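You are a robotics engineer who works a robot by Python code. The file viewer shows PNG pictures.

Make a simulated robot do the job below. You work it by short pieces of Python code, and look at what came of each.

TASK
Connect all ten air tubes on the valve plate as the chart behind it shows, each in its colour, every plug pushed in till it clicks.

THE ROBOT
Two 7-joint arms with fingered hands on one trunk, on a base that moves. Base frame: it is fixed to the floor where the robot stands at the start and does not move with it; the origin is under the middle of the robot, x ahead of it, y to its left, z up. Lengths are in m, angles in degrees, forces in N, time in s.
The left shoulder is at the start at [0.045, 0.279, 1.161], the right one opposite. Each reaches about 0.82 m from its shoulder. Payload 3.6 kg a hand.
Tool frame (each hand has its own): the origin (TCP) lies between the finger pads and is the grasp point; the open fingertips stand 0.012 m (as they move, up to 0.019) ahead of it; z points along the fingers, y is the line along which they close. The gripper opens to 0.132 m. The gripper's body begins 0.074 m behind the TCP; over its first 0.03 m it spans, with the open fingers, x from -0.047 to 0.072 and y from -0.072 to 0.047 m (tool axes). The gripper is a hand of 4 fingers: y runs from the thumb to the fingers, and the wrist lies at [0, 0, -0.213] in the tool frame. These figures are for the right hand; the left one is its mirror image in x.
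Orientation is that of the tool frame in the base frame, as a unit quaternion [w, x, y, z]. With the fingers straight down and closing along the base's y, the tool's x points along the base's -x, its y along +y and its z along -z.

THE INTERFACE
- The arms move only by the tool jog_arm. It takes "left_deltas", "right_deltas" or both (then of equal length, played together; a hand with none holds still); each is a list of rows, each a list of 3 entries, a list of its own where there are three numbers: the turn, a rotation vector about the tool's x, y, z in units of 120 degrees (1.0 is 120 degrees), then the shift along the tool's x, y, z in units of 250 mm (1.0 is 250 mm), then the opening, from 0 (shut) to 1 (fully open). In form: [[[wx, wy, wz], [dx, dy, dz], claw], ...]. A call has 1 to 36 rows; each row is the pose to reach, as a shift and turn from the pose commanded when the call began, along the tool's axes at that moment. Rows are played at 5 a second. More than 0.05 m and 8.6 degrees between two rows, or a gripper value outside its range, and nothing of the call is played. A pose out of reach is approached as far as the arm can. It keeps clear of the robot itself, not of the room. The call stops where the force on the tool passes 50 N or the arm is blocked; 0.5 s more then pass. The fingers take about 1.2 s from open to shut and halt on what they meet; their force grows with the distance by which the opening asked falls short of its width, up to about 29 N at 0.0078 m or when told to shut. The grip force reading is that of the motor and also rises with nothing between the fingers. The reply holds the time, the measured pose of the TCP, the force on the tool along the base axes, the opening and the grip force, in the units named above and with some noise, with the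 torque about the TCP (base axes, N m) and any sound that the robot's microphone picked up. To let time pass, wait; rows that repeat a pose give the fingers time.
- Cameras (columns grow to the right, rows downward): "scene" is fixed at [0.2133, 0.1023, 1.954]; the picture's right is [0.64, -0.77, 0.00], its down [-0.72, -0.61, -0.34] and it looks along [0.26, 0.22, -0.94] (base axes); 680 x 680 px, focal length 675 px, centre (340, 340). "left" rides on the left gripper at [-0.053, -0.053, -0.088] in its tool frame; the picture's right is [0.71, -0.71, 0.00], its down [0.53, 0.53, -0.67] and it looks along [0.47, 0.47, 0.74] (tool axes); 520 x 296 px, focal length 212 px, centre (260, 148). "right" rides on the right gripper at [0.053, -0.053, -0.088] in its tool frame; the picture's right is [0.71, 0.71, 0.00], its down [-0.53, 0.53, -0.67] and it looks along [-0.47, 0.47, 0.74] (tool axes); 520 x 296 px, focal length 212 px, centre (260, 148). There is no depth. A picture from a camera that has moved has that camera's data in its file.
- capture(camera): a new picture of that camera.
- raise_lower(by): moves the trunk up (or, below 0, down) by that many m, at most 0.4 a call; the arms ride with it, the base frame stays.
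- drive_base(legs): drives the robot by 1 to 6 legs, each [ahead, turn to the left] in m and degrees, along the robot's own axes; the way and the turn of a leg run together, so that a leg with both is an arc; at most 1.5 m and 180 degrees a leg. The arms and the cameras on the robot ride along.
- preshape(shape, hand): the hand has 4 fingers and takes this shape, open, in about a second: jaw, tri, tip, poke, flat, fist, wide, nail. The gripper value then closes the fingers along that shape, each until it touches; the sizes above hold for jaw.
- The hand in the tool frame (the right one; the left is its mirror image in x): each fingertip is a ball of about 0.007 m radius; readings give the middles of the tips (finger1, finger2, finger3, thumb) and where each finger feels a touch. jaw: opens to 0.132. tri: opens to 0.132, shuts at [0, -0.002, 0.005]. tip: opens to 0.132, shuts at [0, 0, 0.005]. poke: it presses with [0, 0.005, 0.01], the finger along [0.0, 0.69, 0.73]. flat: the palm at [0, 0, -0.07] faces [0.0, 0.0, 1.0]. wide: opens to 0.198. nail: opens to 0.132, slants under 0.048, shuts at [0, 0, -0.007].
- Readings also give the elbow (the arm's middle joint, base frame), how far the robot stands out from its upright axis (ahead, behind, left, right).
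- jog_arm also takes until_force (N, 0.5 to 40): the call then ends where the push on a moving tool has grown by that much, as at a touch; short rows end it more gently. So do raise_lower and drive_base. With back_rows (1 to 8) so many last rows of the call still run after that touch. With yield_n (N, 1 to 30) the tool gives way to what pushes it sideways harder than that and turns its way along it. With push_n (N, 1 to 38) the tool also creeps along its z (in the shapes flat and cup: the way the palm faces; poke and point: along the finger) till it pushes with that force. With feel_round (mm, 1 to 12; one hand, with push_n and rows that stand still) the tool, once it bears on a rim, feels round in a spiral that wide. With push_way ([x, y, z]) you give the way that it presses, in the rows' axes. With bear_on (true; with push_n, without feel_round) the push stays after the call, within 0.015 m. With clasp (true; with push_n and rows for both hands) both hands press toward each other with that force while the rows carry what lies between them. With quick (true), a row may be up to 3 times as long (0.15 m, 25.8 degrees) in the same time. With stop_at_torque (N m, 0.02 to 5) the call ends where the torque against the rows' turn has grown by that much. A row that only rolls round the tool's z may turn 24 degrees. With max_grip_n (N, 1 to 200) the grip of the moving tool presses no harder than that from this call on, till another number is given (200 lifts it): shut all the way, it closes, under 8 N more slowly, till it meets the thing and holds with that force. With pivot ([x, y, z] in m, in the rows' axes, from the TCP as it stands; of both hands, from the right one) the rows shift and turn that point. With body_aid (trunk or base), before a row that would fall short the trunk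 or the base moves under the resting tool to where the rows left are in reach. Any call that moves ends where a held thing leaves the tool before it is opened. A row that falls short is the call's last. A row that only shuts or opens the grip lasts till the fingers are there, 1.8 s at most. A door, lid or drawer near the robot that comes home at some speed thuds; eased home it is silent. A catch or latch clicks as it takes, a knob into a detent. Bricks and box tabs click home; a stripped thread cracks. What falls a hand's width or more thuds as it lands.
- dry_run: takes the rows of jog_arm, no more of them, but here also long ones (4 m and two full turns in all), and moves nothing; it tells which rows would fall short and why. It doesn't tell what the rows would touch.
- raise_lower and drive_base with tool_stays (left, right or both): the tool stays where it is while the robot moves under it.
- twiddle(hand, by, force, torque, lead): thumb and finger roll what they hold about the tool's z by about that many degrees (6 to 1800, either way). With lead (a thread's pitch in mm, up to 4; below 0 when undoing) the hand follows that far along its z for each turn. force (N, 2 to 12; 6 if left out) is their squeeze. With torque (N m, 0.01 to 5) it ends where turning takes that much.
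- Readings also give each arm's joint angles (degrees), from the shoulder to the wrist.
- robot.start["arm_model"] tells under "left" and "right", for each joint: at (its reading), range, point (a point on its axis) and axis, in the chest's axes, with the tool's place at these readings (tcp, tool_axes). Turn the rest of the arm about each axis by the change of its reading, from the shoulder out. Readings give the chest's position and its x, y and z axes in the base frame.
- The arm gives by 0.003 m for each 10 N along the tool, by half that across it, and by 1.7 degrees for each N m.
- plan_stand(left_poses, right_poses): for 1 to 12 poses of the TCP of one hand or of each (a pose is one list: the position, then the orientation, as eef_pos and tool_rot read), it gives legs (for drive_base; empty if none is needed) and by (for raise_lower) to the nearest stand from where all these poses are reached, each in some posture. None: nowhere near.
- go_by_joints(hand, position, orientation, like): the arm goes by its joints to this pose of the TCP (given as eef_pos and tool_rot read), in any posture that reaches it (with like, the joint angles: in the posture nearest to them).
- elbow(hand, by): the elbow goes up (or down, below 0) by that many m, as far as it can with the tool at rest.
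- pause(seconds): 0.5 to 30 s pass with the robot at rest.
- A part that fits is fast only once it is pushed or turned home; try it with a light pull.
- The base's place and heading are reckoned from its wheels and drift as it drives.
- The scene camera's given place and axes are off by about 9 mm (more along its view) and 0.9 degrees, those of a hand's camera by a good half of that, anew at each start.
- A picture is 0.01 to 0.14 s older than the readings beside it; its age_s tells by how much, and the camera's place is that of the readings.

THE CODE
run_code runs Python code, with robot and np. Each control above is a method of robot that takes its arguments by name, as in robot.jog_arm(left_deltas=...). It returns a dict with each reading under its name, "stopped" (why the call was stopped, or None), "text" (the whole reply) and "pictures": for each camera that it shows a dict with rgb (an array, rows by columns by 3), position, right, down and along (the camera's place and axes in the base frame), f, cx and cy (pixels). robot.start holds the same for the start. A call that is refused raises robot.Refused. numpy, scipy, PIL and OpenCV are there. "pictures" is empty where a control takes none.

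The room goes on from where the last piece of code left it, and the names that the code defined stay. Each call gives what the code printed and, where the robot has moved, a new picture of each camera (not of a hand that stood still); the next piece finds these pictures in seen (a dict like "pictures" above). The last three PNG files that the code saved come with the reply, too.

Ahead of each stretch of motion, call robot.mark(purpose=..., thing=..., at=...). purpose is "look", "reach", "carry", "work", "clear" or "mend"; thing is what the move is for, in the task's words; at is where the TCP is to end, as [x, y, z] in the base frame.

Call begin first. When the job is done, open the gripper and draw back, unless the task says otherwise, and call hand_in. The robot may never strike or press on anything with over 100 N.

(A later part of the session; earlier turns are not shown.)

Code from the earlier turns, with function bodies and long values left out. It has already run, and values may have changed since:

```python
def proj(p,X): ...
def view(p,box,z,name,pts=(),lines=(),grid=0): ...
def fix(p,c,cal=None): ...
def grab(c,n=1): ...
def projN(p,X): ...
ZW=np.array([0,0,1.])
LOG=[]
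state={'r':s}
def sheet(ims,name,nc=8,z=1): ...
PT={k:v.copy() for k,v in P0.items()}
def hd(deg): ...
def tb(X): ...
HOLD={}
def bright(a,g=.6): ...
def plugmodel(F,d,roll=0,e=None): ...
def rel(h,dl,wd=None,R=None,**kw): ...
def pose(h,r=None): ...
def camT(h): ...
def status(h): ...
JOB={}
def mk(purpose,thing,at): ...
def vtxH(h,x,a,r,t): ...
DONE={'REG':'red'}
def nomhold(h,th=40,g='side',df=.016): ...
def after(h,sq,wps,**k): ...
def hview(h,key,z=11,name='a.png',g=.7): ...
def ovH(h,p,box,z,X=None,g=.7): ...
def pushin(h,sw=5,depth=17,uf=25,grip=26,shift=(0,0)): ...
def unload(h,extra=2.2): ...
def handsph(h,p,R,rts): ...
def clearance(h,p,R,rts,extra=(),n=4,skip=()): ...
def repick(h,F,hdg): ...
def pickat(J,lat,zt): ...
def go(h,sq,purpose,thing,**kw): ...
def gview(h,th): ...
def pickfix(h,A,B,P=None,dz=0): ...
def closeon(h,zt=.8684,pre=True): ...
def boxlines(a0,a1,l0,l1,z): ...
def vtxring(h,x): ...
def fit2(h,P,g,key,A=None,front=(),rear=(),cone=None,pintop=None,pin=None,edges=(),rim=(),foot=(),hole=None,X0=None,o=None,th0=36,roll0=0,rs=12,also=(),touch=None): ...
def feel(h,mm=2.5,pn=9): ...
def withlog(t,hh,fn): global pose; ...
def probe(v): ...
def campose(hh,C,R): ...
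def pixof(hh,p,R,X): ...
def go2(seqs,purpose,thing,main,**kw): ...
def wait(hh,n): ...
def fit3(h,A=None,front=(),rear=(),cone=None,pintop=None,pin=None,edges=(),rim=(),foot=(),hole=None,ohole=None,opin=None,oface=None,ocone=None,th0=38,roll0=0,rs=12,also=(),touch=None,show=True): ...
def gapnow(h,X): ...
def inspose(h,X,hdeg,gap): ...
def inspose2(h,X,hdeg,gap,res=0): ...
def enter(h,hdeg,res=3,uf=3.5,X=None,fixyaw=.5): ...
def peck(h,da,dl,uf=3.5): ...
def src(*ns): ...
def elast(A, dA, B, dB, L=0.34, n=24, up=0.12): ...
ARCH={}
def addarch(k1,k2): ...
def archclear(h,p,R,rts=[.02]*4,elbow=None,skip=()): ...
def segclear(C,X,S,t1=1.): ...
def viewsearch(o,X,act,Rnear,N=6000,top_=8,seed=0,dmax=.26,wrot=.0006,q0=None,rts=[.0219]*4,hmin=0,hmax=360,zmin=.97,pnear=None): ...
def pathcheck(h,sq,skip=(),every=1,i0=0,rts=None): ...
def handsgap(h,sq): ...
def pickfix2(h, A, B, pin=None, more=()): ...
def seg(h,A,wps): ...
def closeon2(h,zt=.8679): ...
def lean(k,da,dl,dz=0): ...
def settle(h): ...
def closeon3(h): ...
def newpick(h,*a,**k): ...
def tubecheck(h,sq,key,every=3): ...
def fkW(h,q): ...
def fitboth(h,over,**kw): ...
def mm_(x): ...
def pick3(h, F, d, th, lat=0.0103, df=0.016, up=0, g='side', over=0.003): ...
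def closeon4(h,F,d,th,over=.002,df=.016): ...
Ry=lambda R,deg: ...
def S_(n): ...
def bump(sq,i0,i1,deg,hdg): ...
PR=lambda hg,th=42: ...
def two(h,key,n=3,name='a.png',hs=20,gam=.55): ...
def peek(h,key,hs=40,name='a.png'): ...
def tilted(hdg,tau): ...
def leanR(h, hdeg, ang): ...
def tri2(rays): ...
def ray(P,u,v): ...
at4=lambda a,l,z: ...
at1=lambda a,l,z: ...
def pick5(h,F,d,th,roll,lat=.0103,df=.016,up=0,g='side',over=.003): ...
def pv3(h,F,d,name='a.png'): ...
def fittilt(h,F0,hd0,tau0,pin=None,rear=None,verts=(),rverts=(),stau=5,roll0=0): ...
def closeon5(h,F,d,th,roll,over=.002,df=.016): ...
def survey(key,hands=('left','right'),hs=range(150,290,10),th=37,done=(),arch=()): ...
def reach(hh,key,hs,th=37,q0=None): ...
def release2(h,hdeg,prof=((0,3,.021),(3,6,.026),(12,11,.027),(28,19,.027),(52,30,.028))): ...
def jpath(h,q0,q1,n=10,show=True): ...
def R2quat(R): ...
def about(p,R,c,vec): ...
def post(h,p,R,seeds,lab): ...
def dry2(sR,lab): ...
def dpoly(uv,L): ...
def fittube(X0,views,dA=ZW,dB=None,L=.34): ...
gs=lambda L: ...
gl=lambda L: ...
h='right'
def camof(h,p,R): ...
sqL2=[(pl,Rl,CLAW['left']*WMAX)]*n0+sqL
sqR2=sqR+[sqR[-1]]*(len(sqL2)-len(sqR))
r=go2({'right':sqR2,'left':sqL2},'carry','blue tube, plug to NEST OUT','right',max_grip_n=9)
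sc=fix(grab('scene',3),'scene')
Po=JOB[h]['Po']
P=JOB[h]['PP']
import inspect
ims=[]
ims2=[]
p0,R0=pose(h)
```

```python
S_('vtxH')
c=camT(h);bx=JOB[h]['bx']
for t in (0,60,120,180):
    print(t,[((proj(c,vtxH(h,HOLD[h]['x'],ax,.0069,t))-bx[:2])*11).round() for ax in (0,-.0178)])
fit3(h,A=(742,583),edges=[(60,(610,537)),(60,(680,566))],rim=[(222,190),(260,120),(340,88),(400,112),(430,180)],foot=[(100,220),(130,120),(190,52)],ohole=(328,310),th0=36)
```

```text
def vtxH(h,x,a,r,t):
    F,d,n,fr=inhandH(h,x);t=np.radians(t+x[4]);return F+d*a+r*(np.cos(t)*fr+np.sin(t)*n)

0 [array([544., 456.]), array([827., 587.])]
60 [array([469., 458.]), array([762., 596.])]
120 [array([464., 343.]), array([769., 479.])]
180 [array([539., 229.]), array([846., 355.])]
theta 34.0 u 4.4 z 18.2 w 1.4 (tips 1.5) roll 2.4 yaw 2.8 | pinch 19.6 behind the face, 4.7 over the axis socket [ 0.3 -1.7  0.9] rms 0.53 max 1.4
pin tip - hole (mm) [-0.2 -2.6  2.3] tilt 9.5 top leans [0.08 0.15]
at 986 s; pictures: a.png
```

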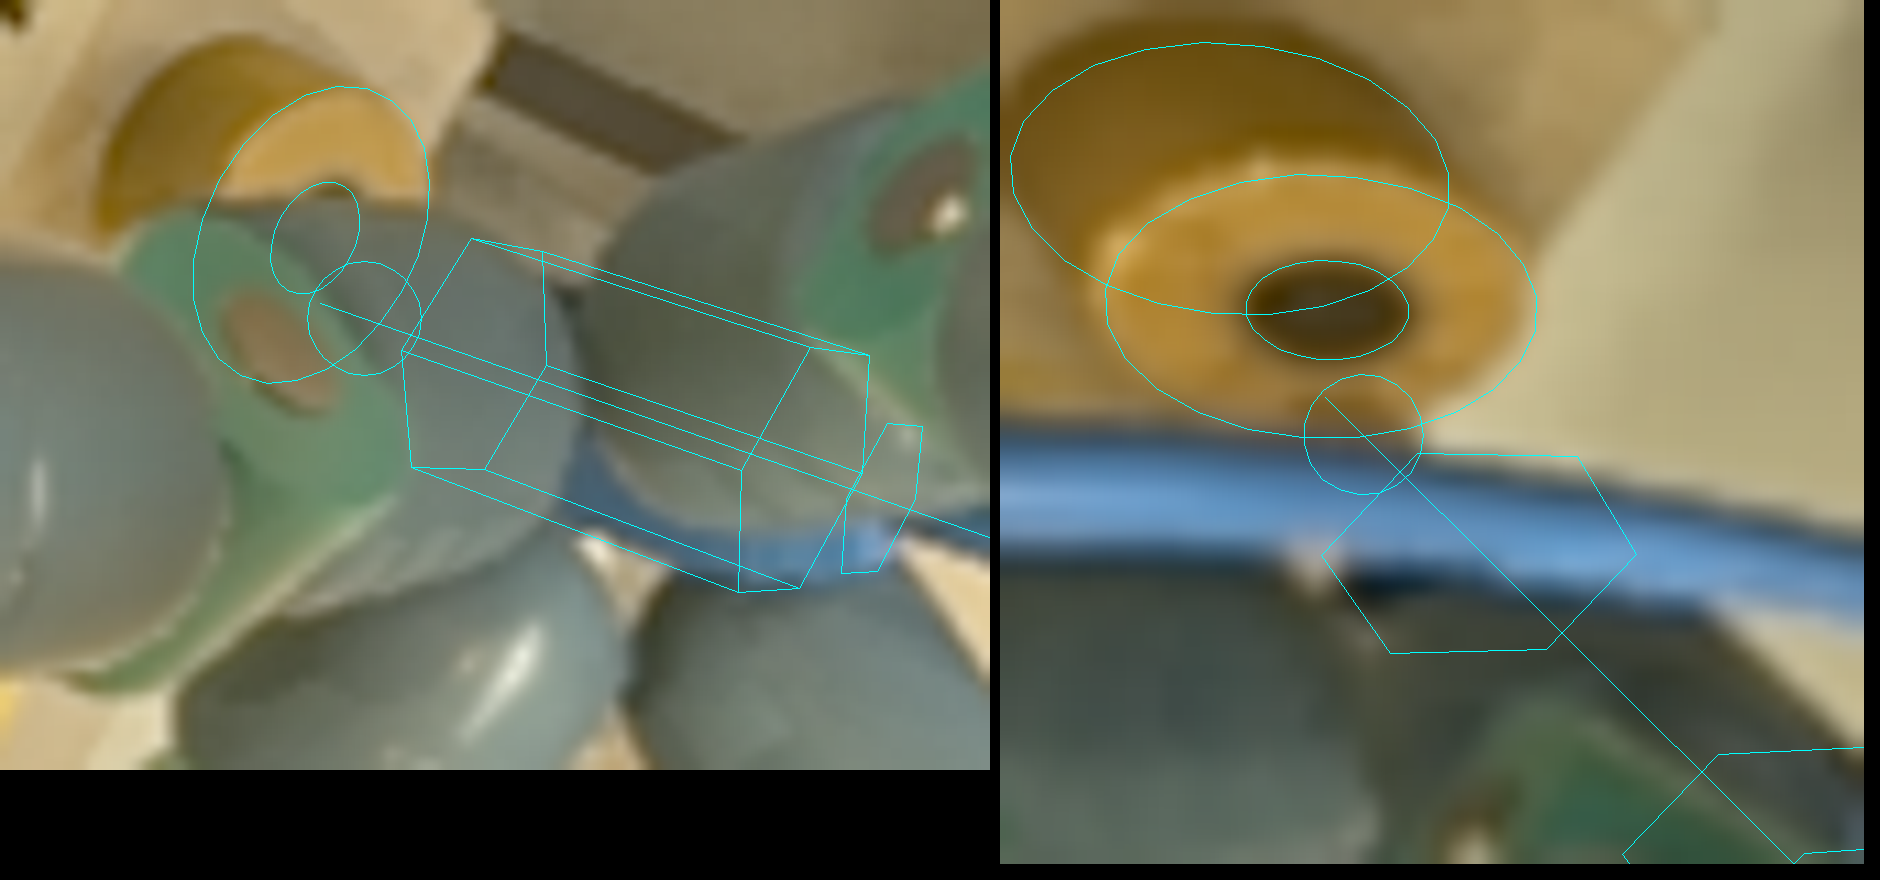

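```python
fit3(h,A=(742,583),edges=[(60,(610,537)),(60,(680,566))],rim=[(222,190),(260,120),(340,88),(400,112),(430,180)],foot=[(100,220),(130,120),(190,52)],ohole=(328,310),opin=(354,446),th0=35)
view(dict(rgb=bright(np.asarray(Po['rgb']),.9)),(38,20,74,56),24,'b.png')
print(JOB[h]['bo'],JOB[h]['zo'])
```

```text
theta 33.5 u 4.5 z 17.8 w 1.4 (tips 1.5) roll 4.9 yaw 3.1 | pinch 19.4 behind the face, 4.5 over the axis socket [ 0.6 -1.7  0.6] rms 0.51 max 1.4
pin tip - hole (mm) [-0.7 -2.9  2.8] tilt 10.1 top leans [0.08 0.16]
(35, 15, 83, 63) 18
at 986 s; pictures: a.png, b.png
```

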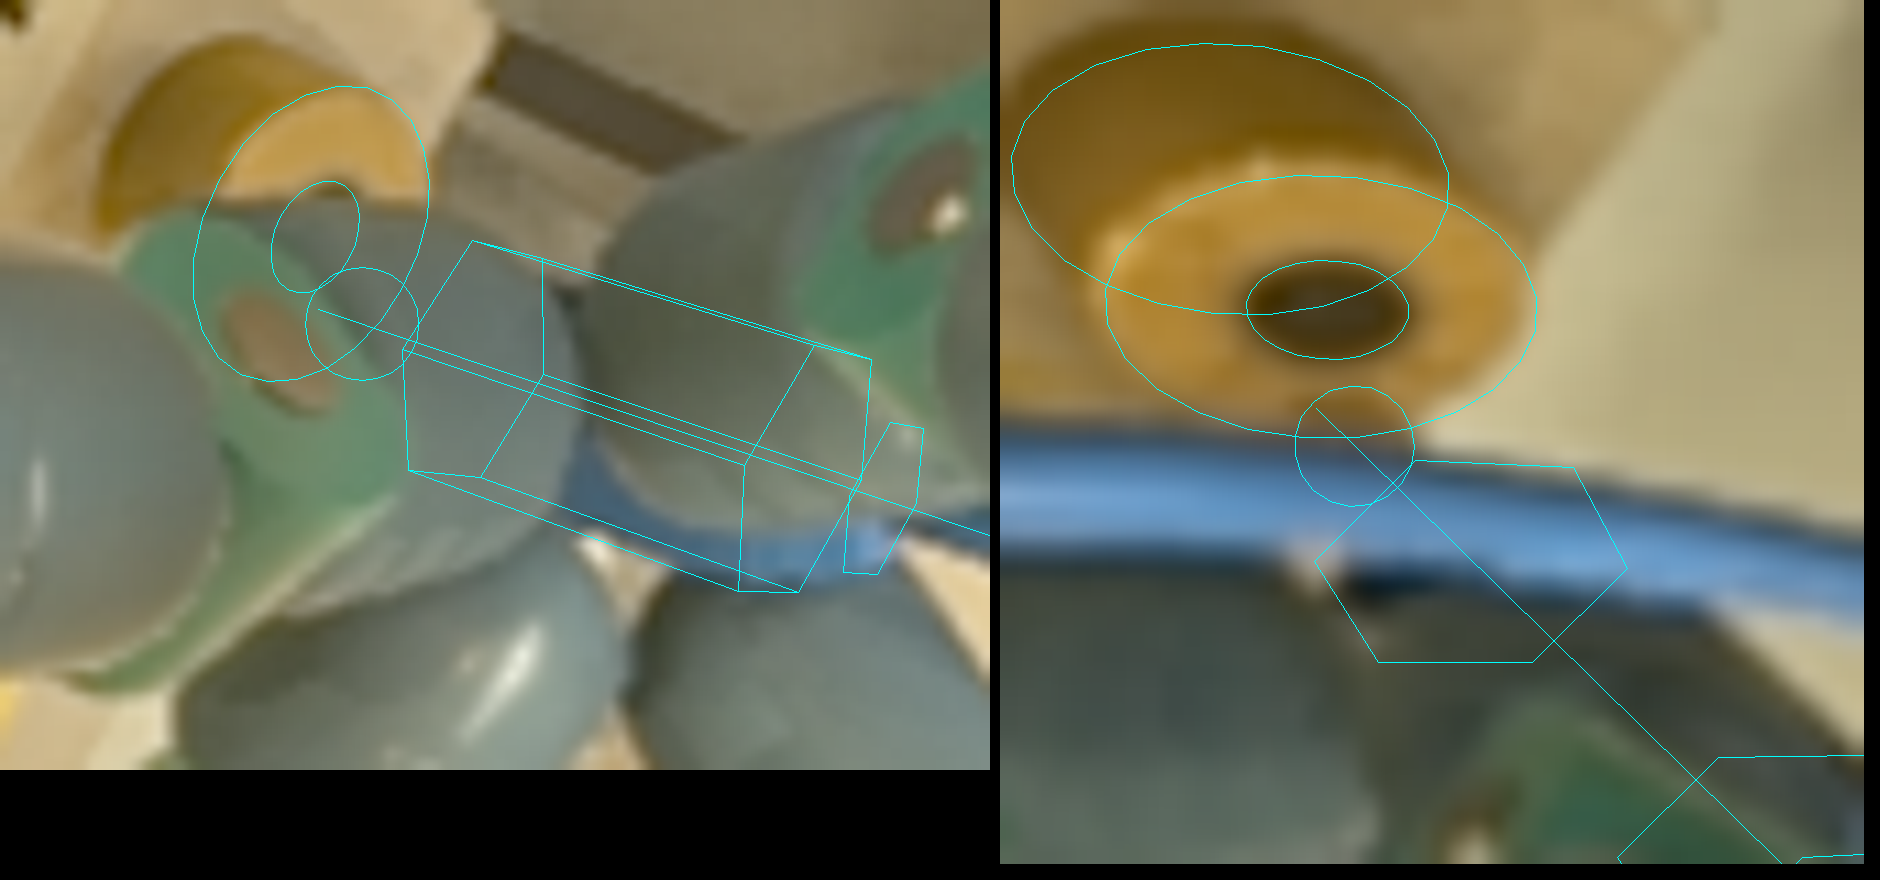

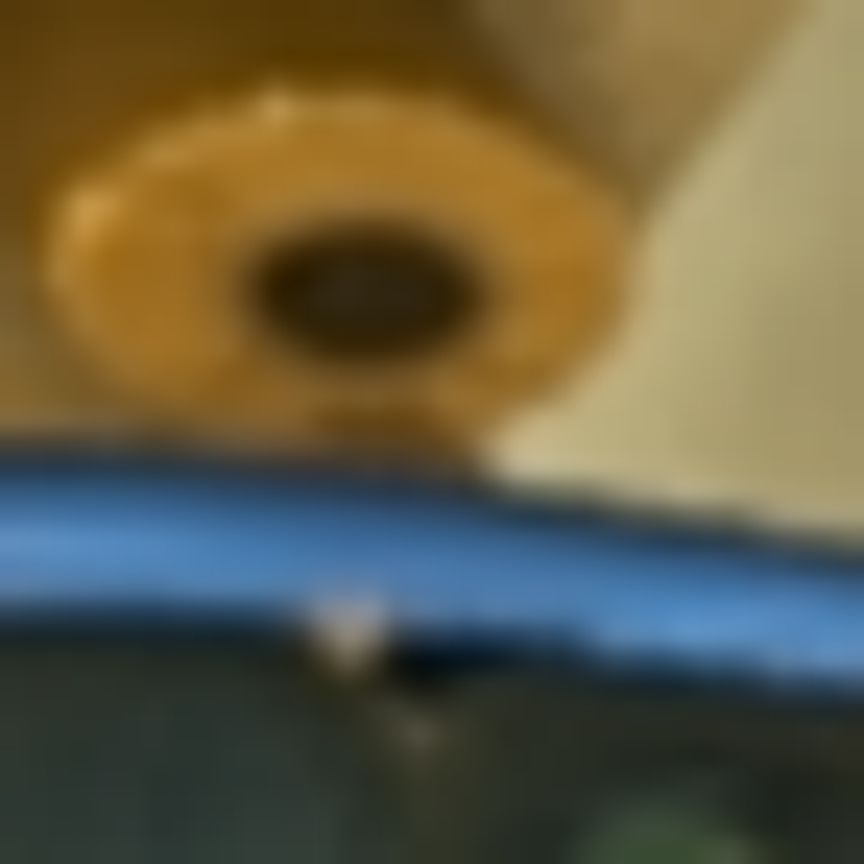

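```python
JOB[h]['thing']='blue tube, plug into NEST OUT'
g=enter(h,226,res=6)
two(h,'NO',n=3,hs=24)
```

```text
>> stopped in row 8 (right hand): the force on the tool changed by as much as was asked; the commanded pose now lies on the row's line, as far along as the tool got
t988.4 right tcp [0.8269 0.0356 0.9307] F [ 0.3 -0.3  0.9] w 0.0186 g 9.0 q [  62   32  -78   69 -119   22 -118] elb [ 0.51 -0.27  1.17] left extent 0.443
   tips [[10.8, 0.4, 2.3], [0.0, 14.7, 4.5], [-5.8, -0.1, -0.5], [0.2, -8.7, 2.1]] z [935.5 935.7 927.8 924.8] touch [[10, 3, 7], [3, 12, 7], None, None]
pin tip - hole (mm) [ 0.3  0.6 -4.6] tilt 6.6 top leans [0.05 0.1 ]
at 990 s; pictures: scene, right, a.png
```

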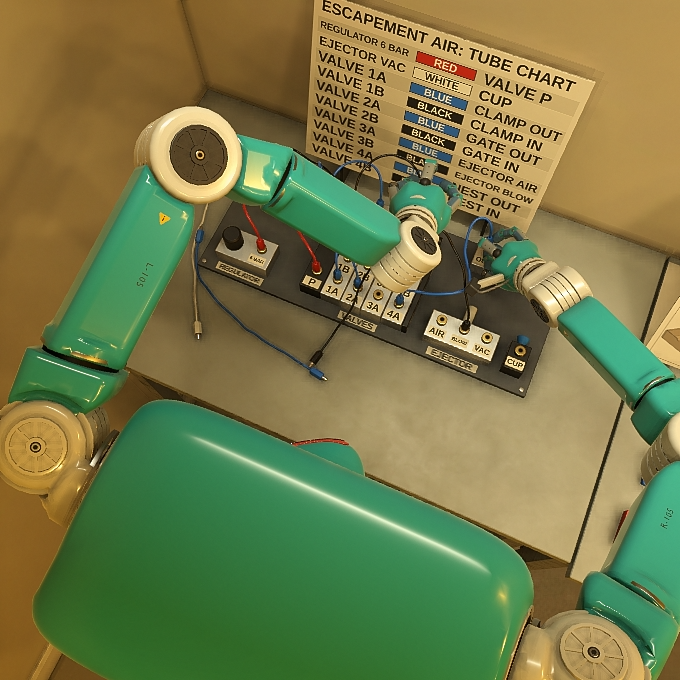

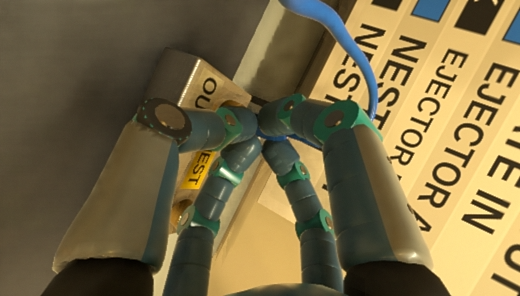

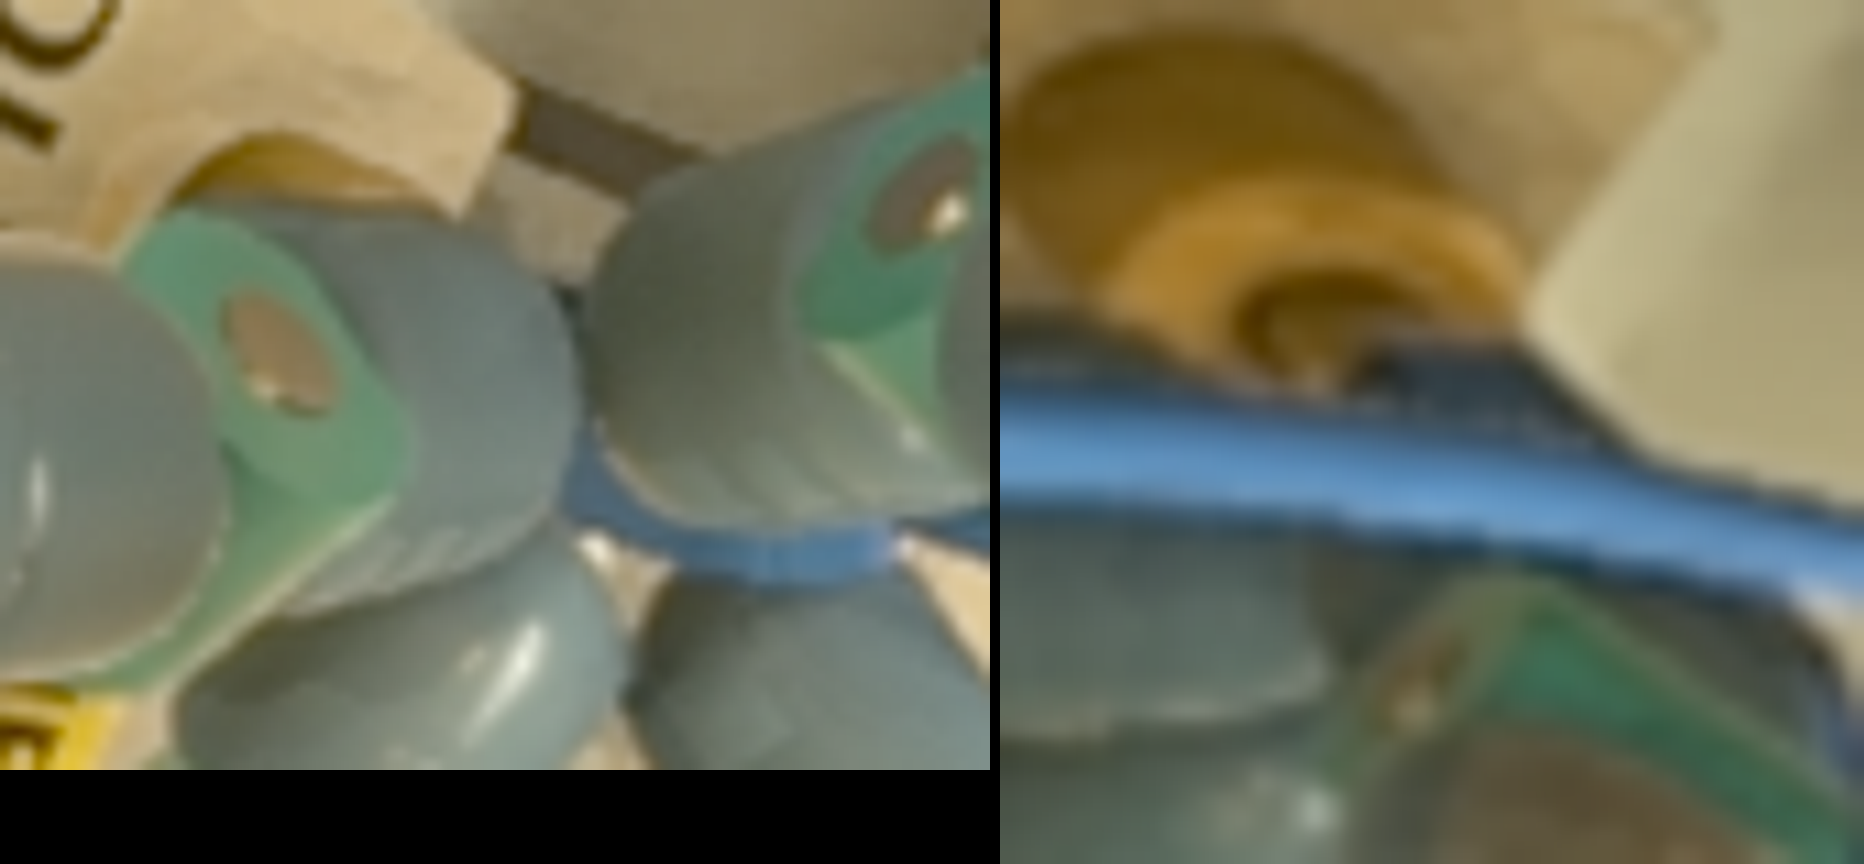

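```python
r=pushin(h,sw=3,depth=16)
print(r.get('heard'))
peek(h,'NO',30)
```

```text
t994.0 right tcp [0.8261 0.0355 0.9277] F [ 1.   1.6 17.6] w 0.0187 g 26.1 q [  64   31  -79   68 -116   22 -120] elb [ 0.52 -0.27  1.17] left extent 0.443
   tips [[11.4, -0.2, 3.0], [0.0, 14.7, 4.5], [-1.5, -0.1, -2.7], [0.4, -7.0, 0.5]] z [931.8 932.3 928.6 923.9] touch [[10, 3, 6], [3, 12, 7], None, None]
pin tip - hole (mm) [-1.   0.1 -7.9] tilt 8.1 top leans [0.07 0.12]
None
at 995 s; pictures: scene, right, a.png
```

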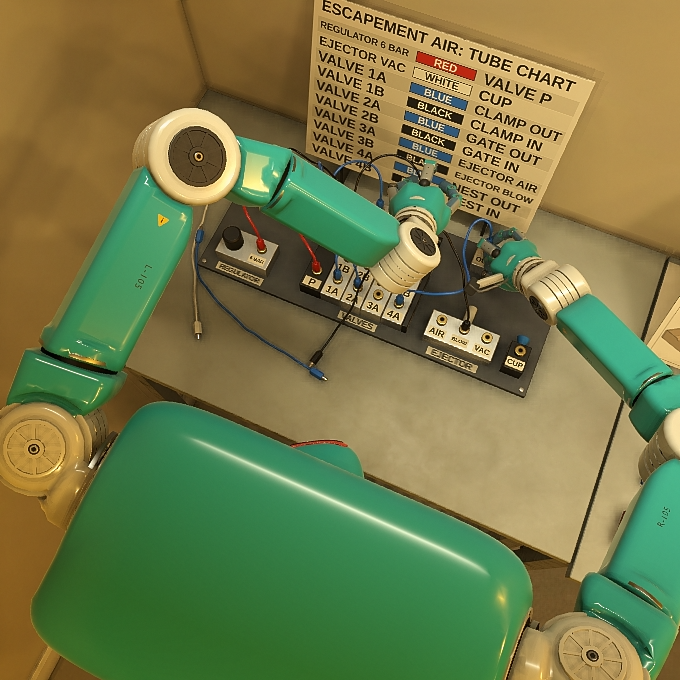

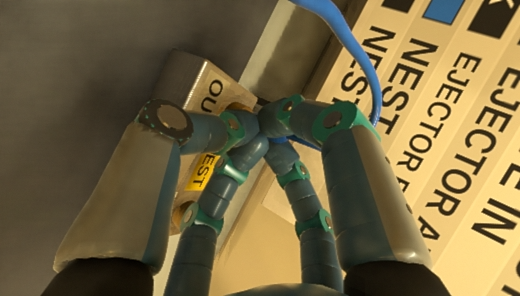

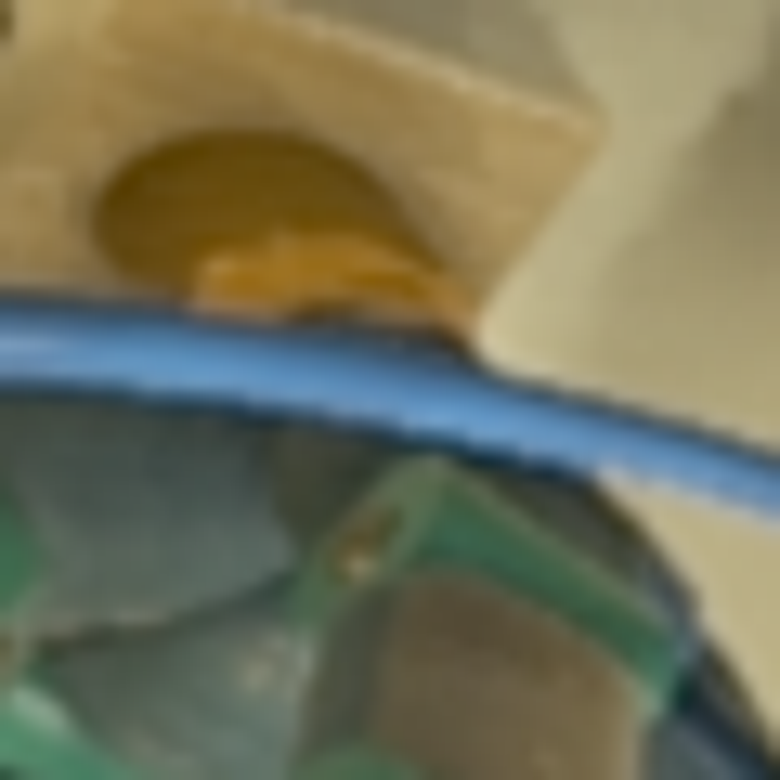

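```python
r=rel(h,[(0,0,-1.5),(0,0,-3),(0,0,-4.5),(0,0,-6)],until_force=9);status(h);gapnow(h,JOB[h]['X']);print(r.get('heard'))
peek(h,'NO',30)
```

```text
t998.2 right tcp [0.8274 0.0364 0.9255] F [-2.5  0.  24.9] w 0.0187 g 25.8 q [  63   31  -79   67 -115   22 -120] elb [ 0.52 -0.26  1.17] left extent 0.443
   tips [[11.4, -0.2, 3.0], [0.8, 13.7, 2.8], [-1.5, -0.1, -2.7], [0.4, -7.0, 0.5]] z [929.6 931.3 926.4 921.7] touch [[10, 3, 7], [3, 12, 7], None, None]
pin tip - hole (mm) [  0.4   1.1 -10. ] tilt 7.6 top leans [0.07 0.12]
None
at 999 s; pictures: scene, a.png
```

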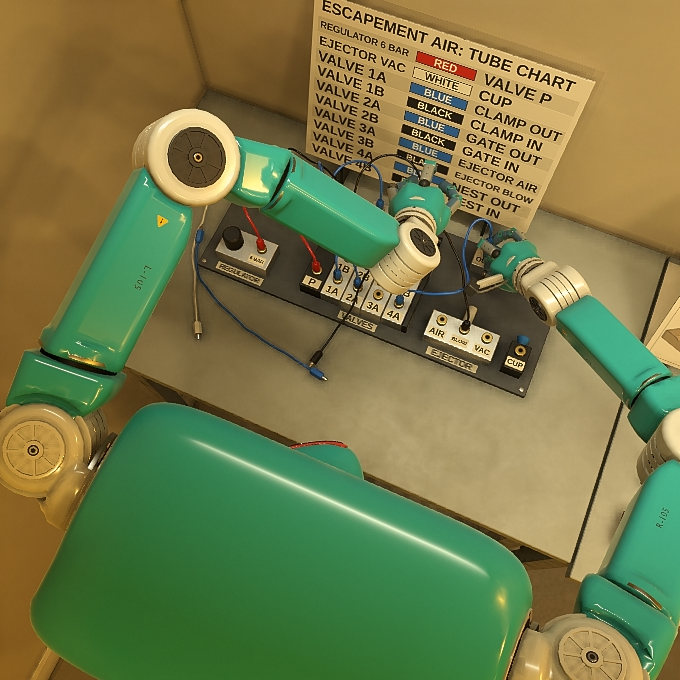

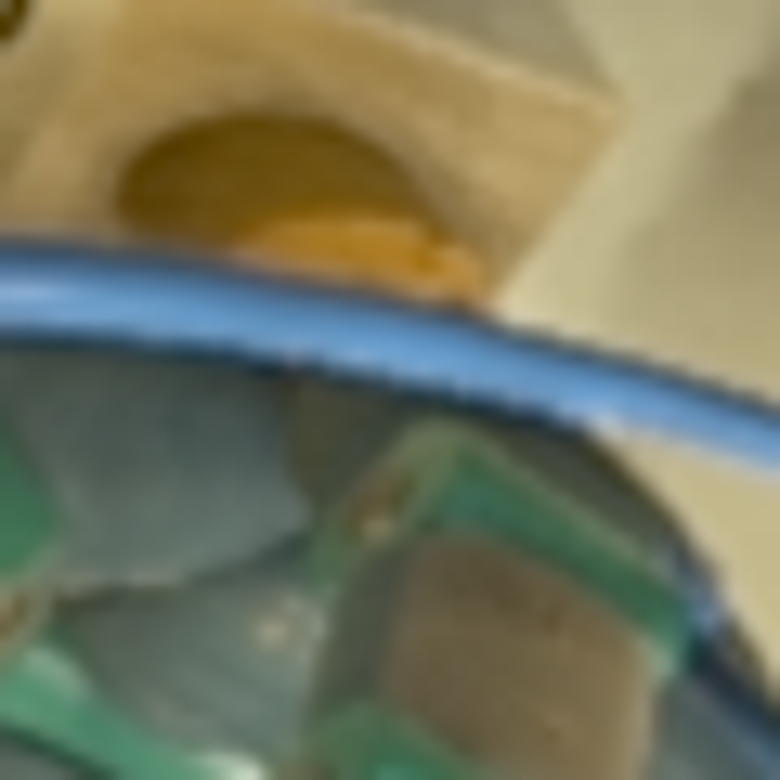

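```python
for i,(tag,r_) in enumerate(LOG):
    if r_.get('heard'):
        hh='right' if np.linalg.norm(r_['right_wrist_force'])>np.linalg.norm(r_['left_wrist_force']) else 'left'
        rp=LOG[i-1][1]
        print(i,r_['time_s'],r_['heard'],hh,tb(np.array(r_[hh+'_eef_pos'])).round(4),tb(np.array(r_[hh+'_wrist_force'])).round(1),'prev',tb(np.array(rp[hh+'_eef_pos'])).round(4),tb(np.array(rp[hh+'_wrist_force'])).round(1),(r_['stopped'] or '')[:18])
print(len(LOG));print(state['r']['text'])
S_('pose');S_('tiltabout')
two(h,'NO',n=4,hs=30)
```

```text
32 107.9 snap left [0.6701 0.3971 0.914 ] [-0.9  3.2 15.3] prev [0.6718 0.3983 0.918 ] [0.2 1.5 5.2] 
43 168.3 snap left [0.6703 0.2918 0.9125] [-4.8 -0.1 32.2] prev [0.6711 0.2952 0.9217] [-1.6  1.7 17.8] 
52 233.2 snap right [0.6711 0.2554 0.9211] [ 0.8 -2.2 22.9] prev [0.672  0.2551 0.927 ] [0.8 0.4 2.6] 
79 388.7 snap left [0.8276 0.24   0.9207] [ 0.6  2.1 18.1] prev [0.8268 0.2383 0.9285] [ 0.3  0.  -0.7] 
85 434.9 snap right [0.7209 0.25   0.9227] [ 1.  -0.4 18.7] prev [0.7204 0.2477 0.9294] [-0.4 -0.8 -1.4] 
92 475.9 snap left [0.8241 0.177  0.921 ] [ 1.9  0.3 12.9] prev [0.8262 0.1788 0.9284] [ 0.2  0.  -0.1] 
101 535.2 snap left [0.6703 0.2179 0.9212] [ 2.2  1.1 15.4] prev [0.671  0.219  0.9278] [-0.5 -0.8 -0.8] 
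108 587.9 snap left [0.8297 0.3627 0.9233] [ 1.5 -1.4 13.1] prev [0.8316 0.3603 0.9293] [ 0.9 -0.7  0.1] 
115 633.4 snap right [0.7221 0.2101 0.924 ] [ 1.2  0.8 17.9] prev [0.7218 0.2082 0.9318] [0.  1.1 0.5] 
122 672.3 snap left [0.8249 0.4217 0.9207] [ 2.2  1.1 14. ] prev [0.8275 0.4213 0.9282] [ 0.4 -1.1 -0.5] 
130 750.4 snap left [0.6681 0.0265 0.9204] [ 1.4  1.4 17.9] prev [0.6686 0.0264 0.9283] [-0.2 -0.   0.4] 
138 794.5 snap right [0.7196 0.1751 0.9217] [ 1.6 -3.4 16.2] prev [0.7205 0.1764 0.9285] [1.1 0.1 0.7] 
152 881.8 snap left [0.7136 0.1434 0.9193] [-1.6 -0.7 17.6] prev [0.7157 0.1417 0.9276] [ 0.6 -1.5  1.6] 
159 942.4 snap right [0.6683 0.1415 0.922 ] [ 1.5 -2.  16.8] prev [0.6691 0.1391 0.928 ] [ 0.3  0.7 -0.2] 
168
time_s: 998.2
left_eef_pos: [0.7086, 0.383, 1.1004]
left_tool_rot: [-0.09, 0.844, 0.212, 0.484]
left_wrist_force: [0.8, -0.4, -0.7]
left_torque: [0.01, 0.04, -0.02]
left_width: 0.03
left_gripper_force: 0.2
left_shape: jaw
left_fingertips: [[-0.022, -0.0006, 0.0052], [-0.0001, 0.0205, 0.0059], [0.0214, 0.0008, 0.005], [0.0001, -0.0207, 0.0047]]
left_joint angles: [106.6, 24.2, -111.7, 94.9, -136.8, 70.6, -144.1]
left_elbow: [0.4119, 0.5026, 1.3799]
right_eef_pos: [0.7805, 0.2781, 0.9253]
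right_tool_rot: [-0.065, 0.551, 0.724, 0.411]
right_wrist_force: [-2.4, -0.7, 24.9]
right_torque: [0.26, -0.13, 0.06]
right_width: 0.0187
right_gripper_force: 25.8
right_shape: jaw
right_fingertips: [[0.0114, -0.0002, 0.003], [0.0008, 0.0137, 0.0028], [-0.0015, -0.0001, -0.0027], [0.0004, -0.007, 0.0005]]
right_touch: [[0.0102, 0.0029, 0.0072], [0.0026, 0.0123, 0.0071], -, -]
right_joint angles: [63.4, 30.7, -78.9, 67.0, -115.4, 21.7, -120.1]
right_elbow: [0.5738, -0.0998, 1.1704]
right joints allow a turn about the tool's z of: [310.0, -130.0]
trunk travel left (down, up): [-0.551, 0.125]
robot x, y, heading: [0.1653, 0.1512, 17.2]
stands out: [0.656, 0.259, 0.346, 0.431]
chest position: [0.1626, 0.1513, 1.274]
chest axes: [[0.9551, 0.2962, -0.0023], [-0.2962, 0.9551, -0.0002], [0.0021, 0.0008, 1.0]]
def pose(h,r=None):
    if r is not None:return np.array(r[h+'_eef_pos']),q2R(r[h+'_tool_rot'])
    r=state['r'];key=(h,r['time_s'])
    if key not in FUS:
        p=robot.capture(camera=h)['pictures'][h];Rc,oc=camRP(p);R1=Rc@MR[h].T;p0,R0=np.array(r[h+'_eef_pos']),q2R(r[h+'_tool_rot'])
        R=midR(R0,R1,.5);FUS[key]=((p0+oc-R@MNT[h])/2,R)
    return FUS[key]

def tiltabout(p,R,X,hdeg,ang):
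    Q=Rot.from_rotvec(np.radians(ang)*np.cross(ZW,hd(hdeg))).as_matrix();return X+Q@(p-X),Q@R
at 1003 s; pictures: a.png
```

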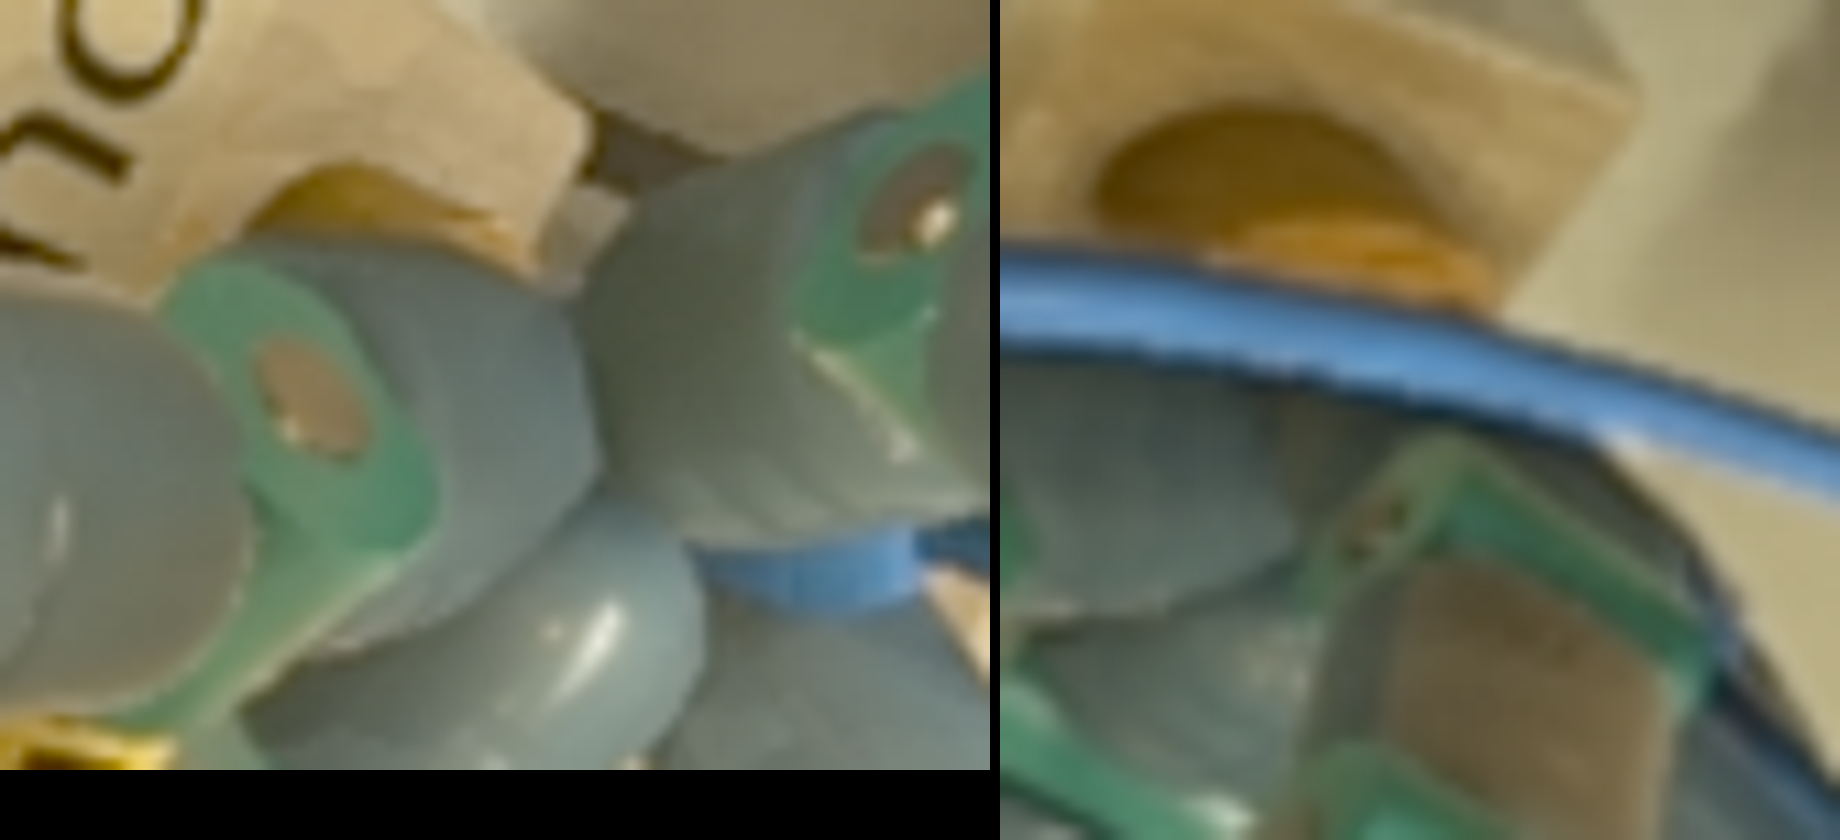

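```python
X=JOB[h]['X'];print('X',tb(X))
for i in range(len(LOG)-4,len(LOG)):
    r_=LOG[i][1];p_,R_=pose(h,r_);tp=np.array(r_['right_fingertips']);m=p_+R_@tp[:2].mean(0)
    print(i,'pinch - hole',(tb(m-X)*1000).round(1),'F',tb(np.array(r_['right_wrist_force'])).round(1),'tool z',tb(R_[:,2]).round(3))
# the same at earlier clicks
for i,k in [(52,'A1'),(85,'B1'),(115,'B2'),(138,'B3'),(159,'A4')]:
    r_=LOG[i][1];p_,R_=pose(h,r_);tp=np.array(r_['right_fingertips']);m=p_+R_@tp[:2].mean(0);z=tb(R_[:,2]);hv=-z[:2]/np.linalg.norm(z[:2]);v=(tb(m-PT[k])*1000)
    print(k,v.round(1),'toward hand %.1f side %.1f'%(v[:2]@hv,hv[0]*v[1]-hv[1]*v[0]),'pitch %.0f'%np.degrees(np.arcsin(-z[2])))
r_=LOG[-1][1];p_,R_=pose(h);tp=np.array(r_['right_fingertips']);m=p_+R_@tp[:2].mean(0);z=tb(R_[:,2]);hv=-z[:2]/np.linalg.norm(z[:2]);v=(tb(m-PT['NO'])*1000)
print('now',v.round(1),'toward hand %.1f side %.1f'%(v[:2]@hv,hv[0]*v[1]-hv[1]*v[0]),'pitch %.0f'%np.degrees(np.arcsin(-z[2])))
P=JOB[h]['PP'];Po=JOB[h]['Po']
ims=[]
for dep in (.004,.007,.0105):
    F_=X+[0,0,.0105-dep];L=plugmodel(F_,-ZW,e=np.cross(hd(226),ZW))+[[X+.0085*hd(t) for t in range(0,361,15)],[X-[0,0,.0085]+.0085*hd(t) for t in range(0,361,15)]]
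    ims.append(view(dict(rgb=bright(np.asarray(P['rgb']),.6)),(215,90,315,165),7,None,lines=[projN(P,np.array(l))[0] for l in L]))
sheet(ims,'a.png',3)
```

```text
X [0.8349 0.0409 0.9095]
164 pinch - hole [-0.2 -3.  34.1] F [-1.   0.2  0.3] tool z [ 0.507  0.524 -0.685]
165 pinch - hole [-0.  -1.4 26.7] F [ 0.3 -0.3  0.9] tool z [ 0.549  0.54  -0.638]
166 pinch - hole [-1.3  0.2 22.4] F [ 1.   1.6 17.6] tool z [ 0.536  0.528 -0.659]
167 pinch - hole [-0.9  0.2 20.8] F [-2.5  0.  24.9] tool z [ 0.539  0.531 -0.654]
A1 [-2.9 -1.3 19.1] toward hand 3.2 side -0.3 pitch 45
B1 [-1.9 -2.2 19.6] toward hand 2.9 side -0.4 pitch 46
B2 [-0.7 -3.  20. ] toward hand 2.9 side 1.0 pitch 46
B3 [-2.7 -2.8 20. ] toward hand 3.9 side -0.3 pitch 48
A4 [-4.2 -2.3 19.8] toward hand 4.7 side 0.9 pitch 41
now [-0.7 -0.9 21.6] toward hand 1.1 side 0.2 pitch 41
at 1003 s; pictures: none, as the robot has not moved
```

```python
v=tb(hd(226))[:2]
mk('work','blue tube, plug into NEST OUT',pose(h)[0]-[0,0,.003])
r=rel(h,[(*(v*1.2),3.5),(*(v*2.6),5.5),(*(v*3.3),4),(*(v*3.3),2),(*(v*3.3),0),(*(v*3.3),-1.5)]);status(h);print(r.get('heard'))
p_,R_=pose(h);tp=np.array(r['right_fingertips']);m=p_+R_@tp[:2].mean(0);print('pinch - hole',(tb(m-X)*1000).round(1))
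two(h,'NO',n=3,hs=30,name='b.png')
```

```text
>> heard snap
t1004.7 right tcp [0.825  0.0322 0.9211] F [-0.1  1.1 19.8] w 0.0187 g 26.3 q [  63   31  -79   67 -116   22 -120] elb [ 0.52 -0.27  1.17] left extent 0.443
   tips [[11.4, -0.2, 3.0], [0.6, 14.2, 4.1], [-1.5, -0.1, -2.7], [0.4, -7.0, 0.5]] z [925.3 926.2 922.  917.4] touch [[10, 3, 6], [3, 12, 6], None, None]
snap
pinch - hole [-3.  -3.3 16.3]
at 1007 s; pictures: scene, right, b.png
```

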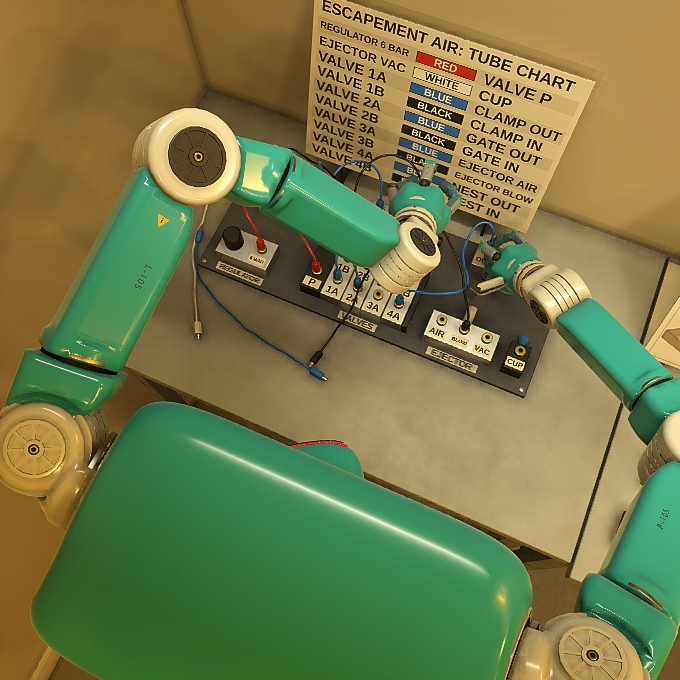

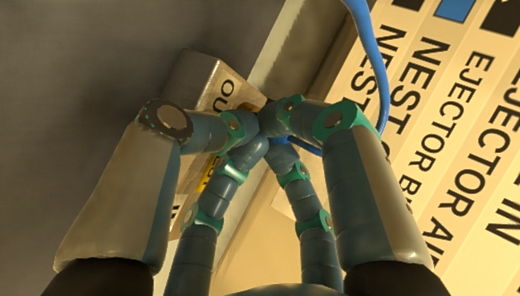

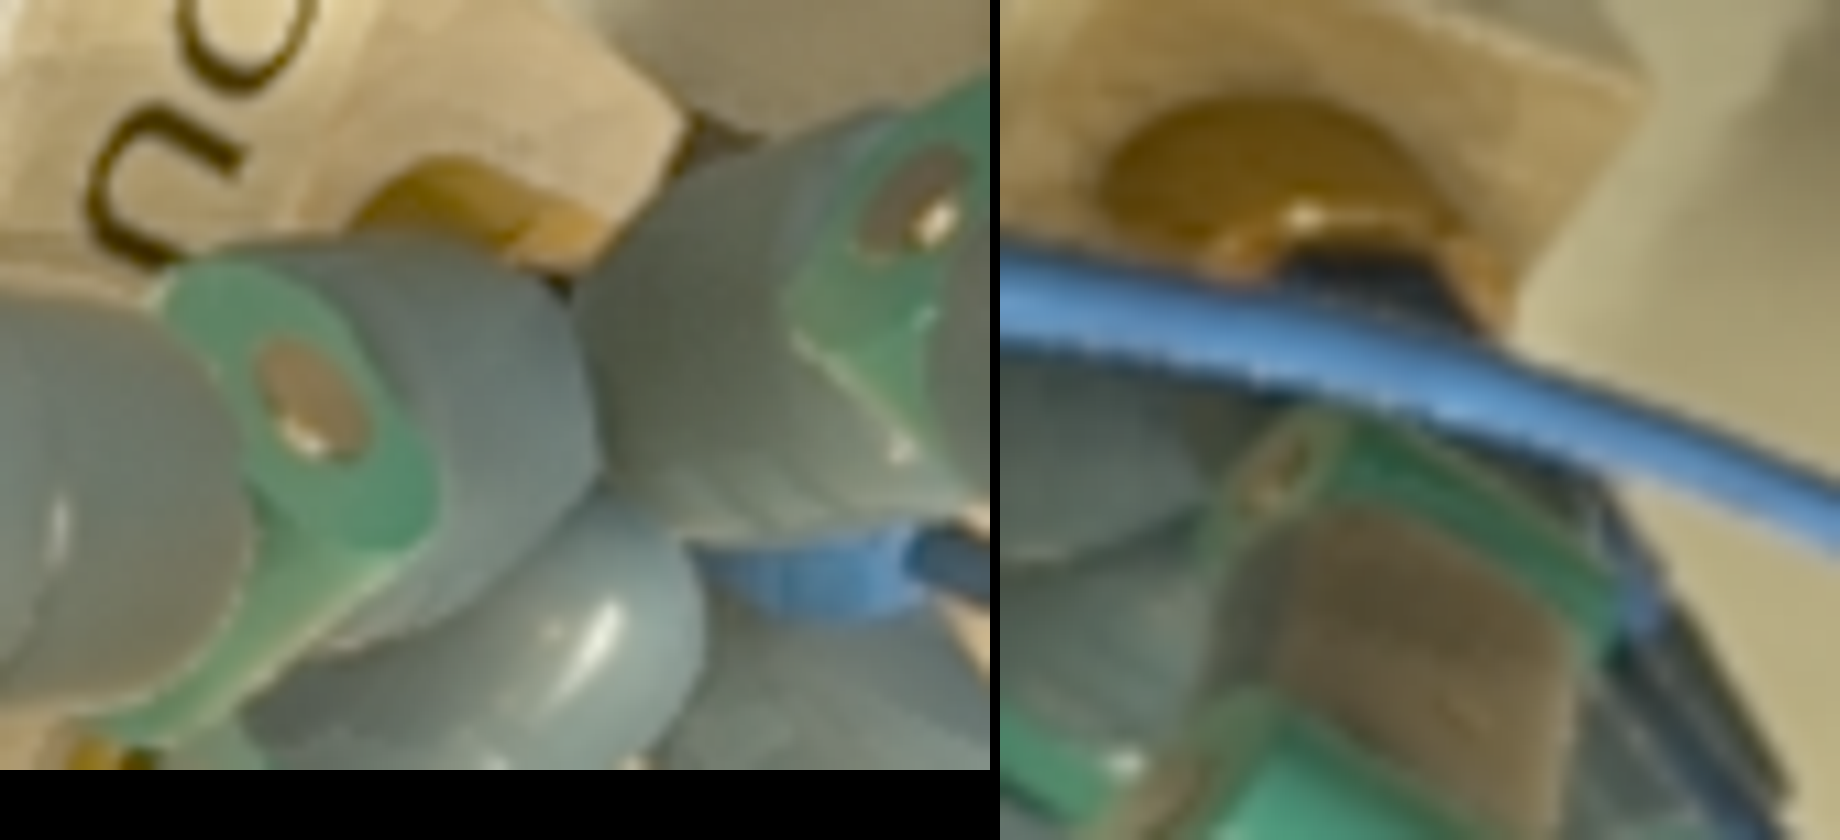

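```python
DONE['NO']='blue'
r=unload(h,extra=6.0)
addarch('A4','NO')
sc=fix(grab('scene',3),'scene')
view(dict(rgb=bright(np.asarray(sc['rgb']),.75)),(280,180,560,400),4,'a.png',lines=[projN(sc,ARCH[k])[0] for k in (('A4','NO'),('B3','BLOW'),('B4','tr'))])
```

```text
t1009.6 right tcp [0.8241 0.0325 0.9231] F [ 2.5  4.4 -2.7] w 0.0184 g 26.1 q [  64   32  -79   68 -116   24 -119] elb [ 0.52 -0.27  1.17] left extent 0.443
   tips [[9.9, 0.0, 3.1], [0.6, 14.2, 4.1], [-1.5, -0.1, -2.7], [0.4, -7.0, 0.5]] z [926.3 927.8 924.1 919.4] touch [[10, 2, 8], [3, 12, 8], None, None]
at 1011 s; pictures: scene, a.png
```

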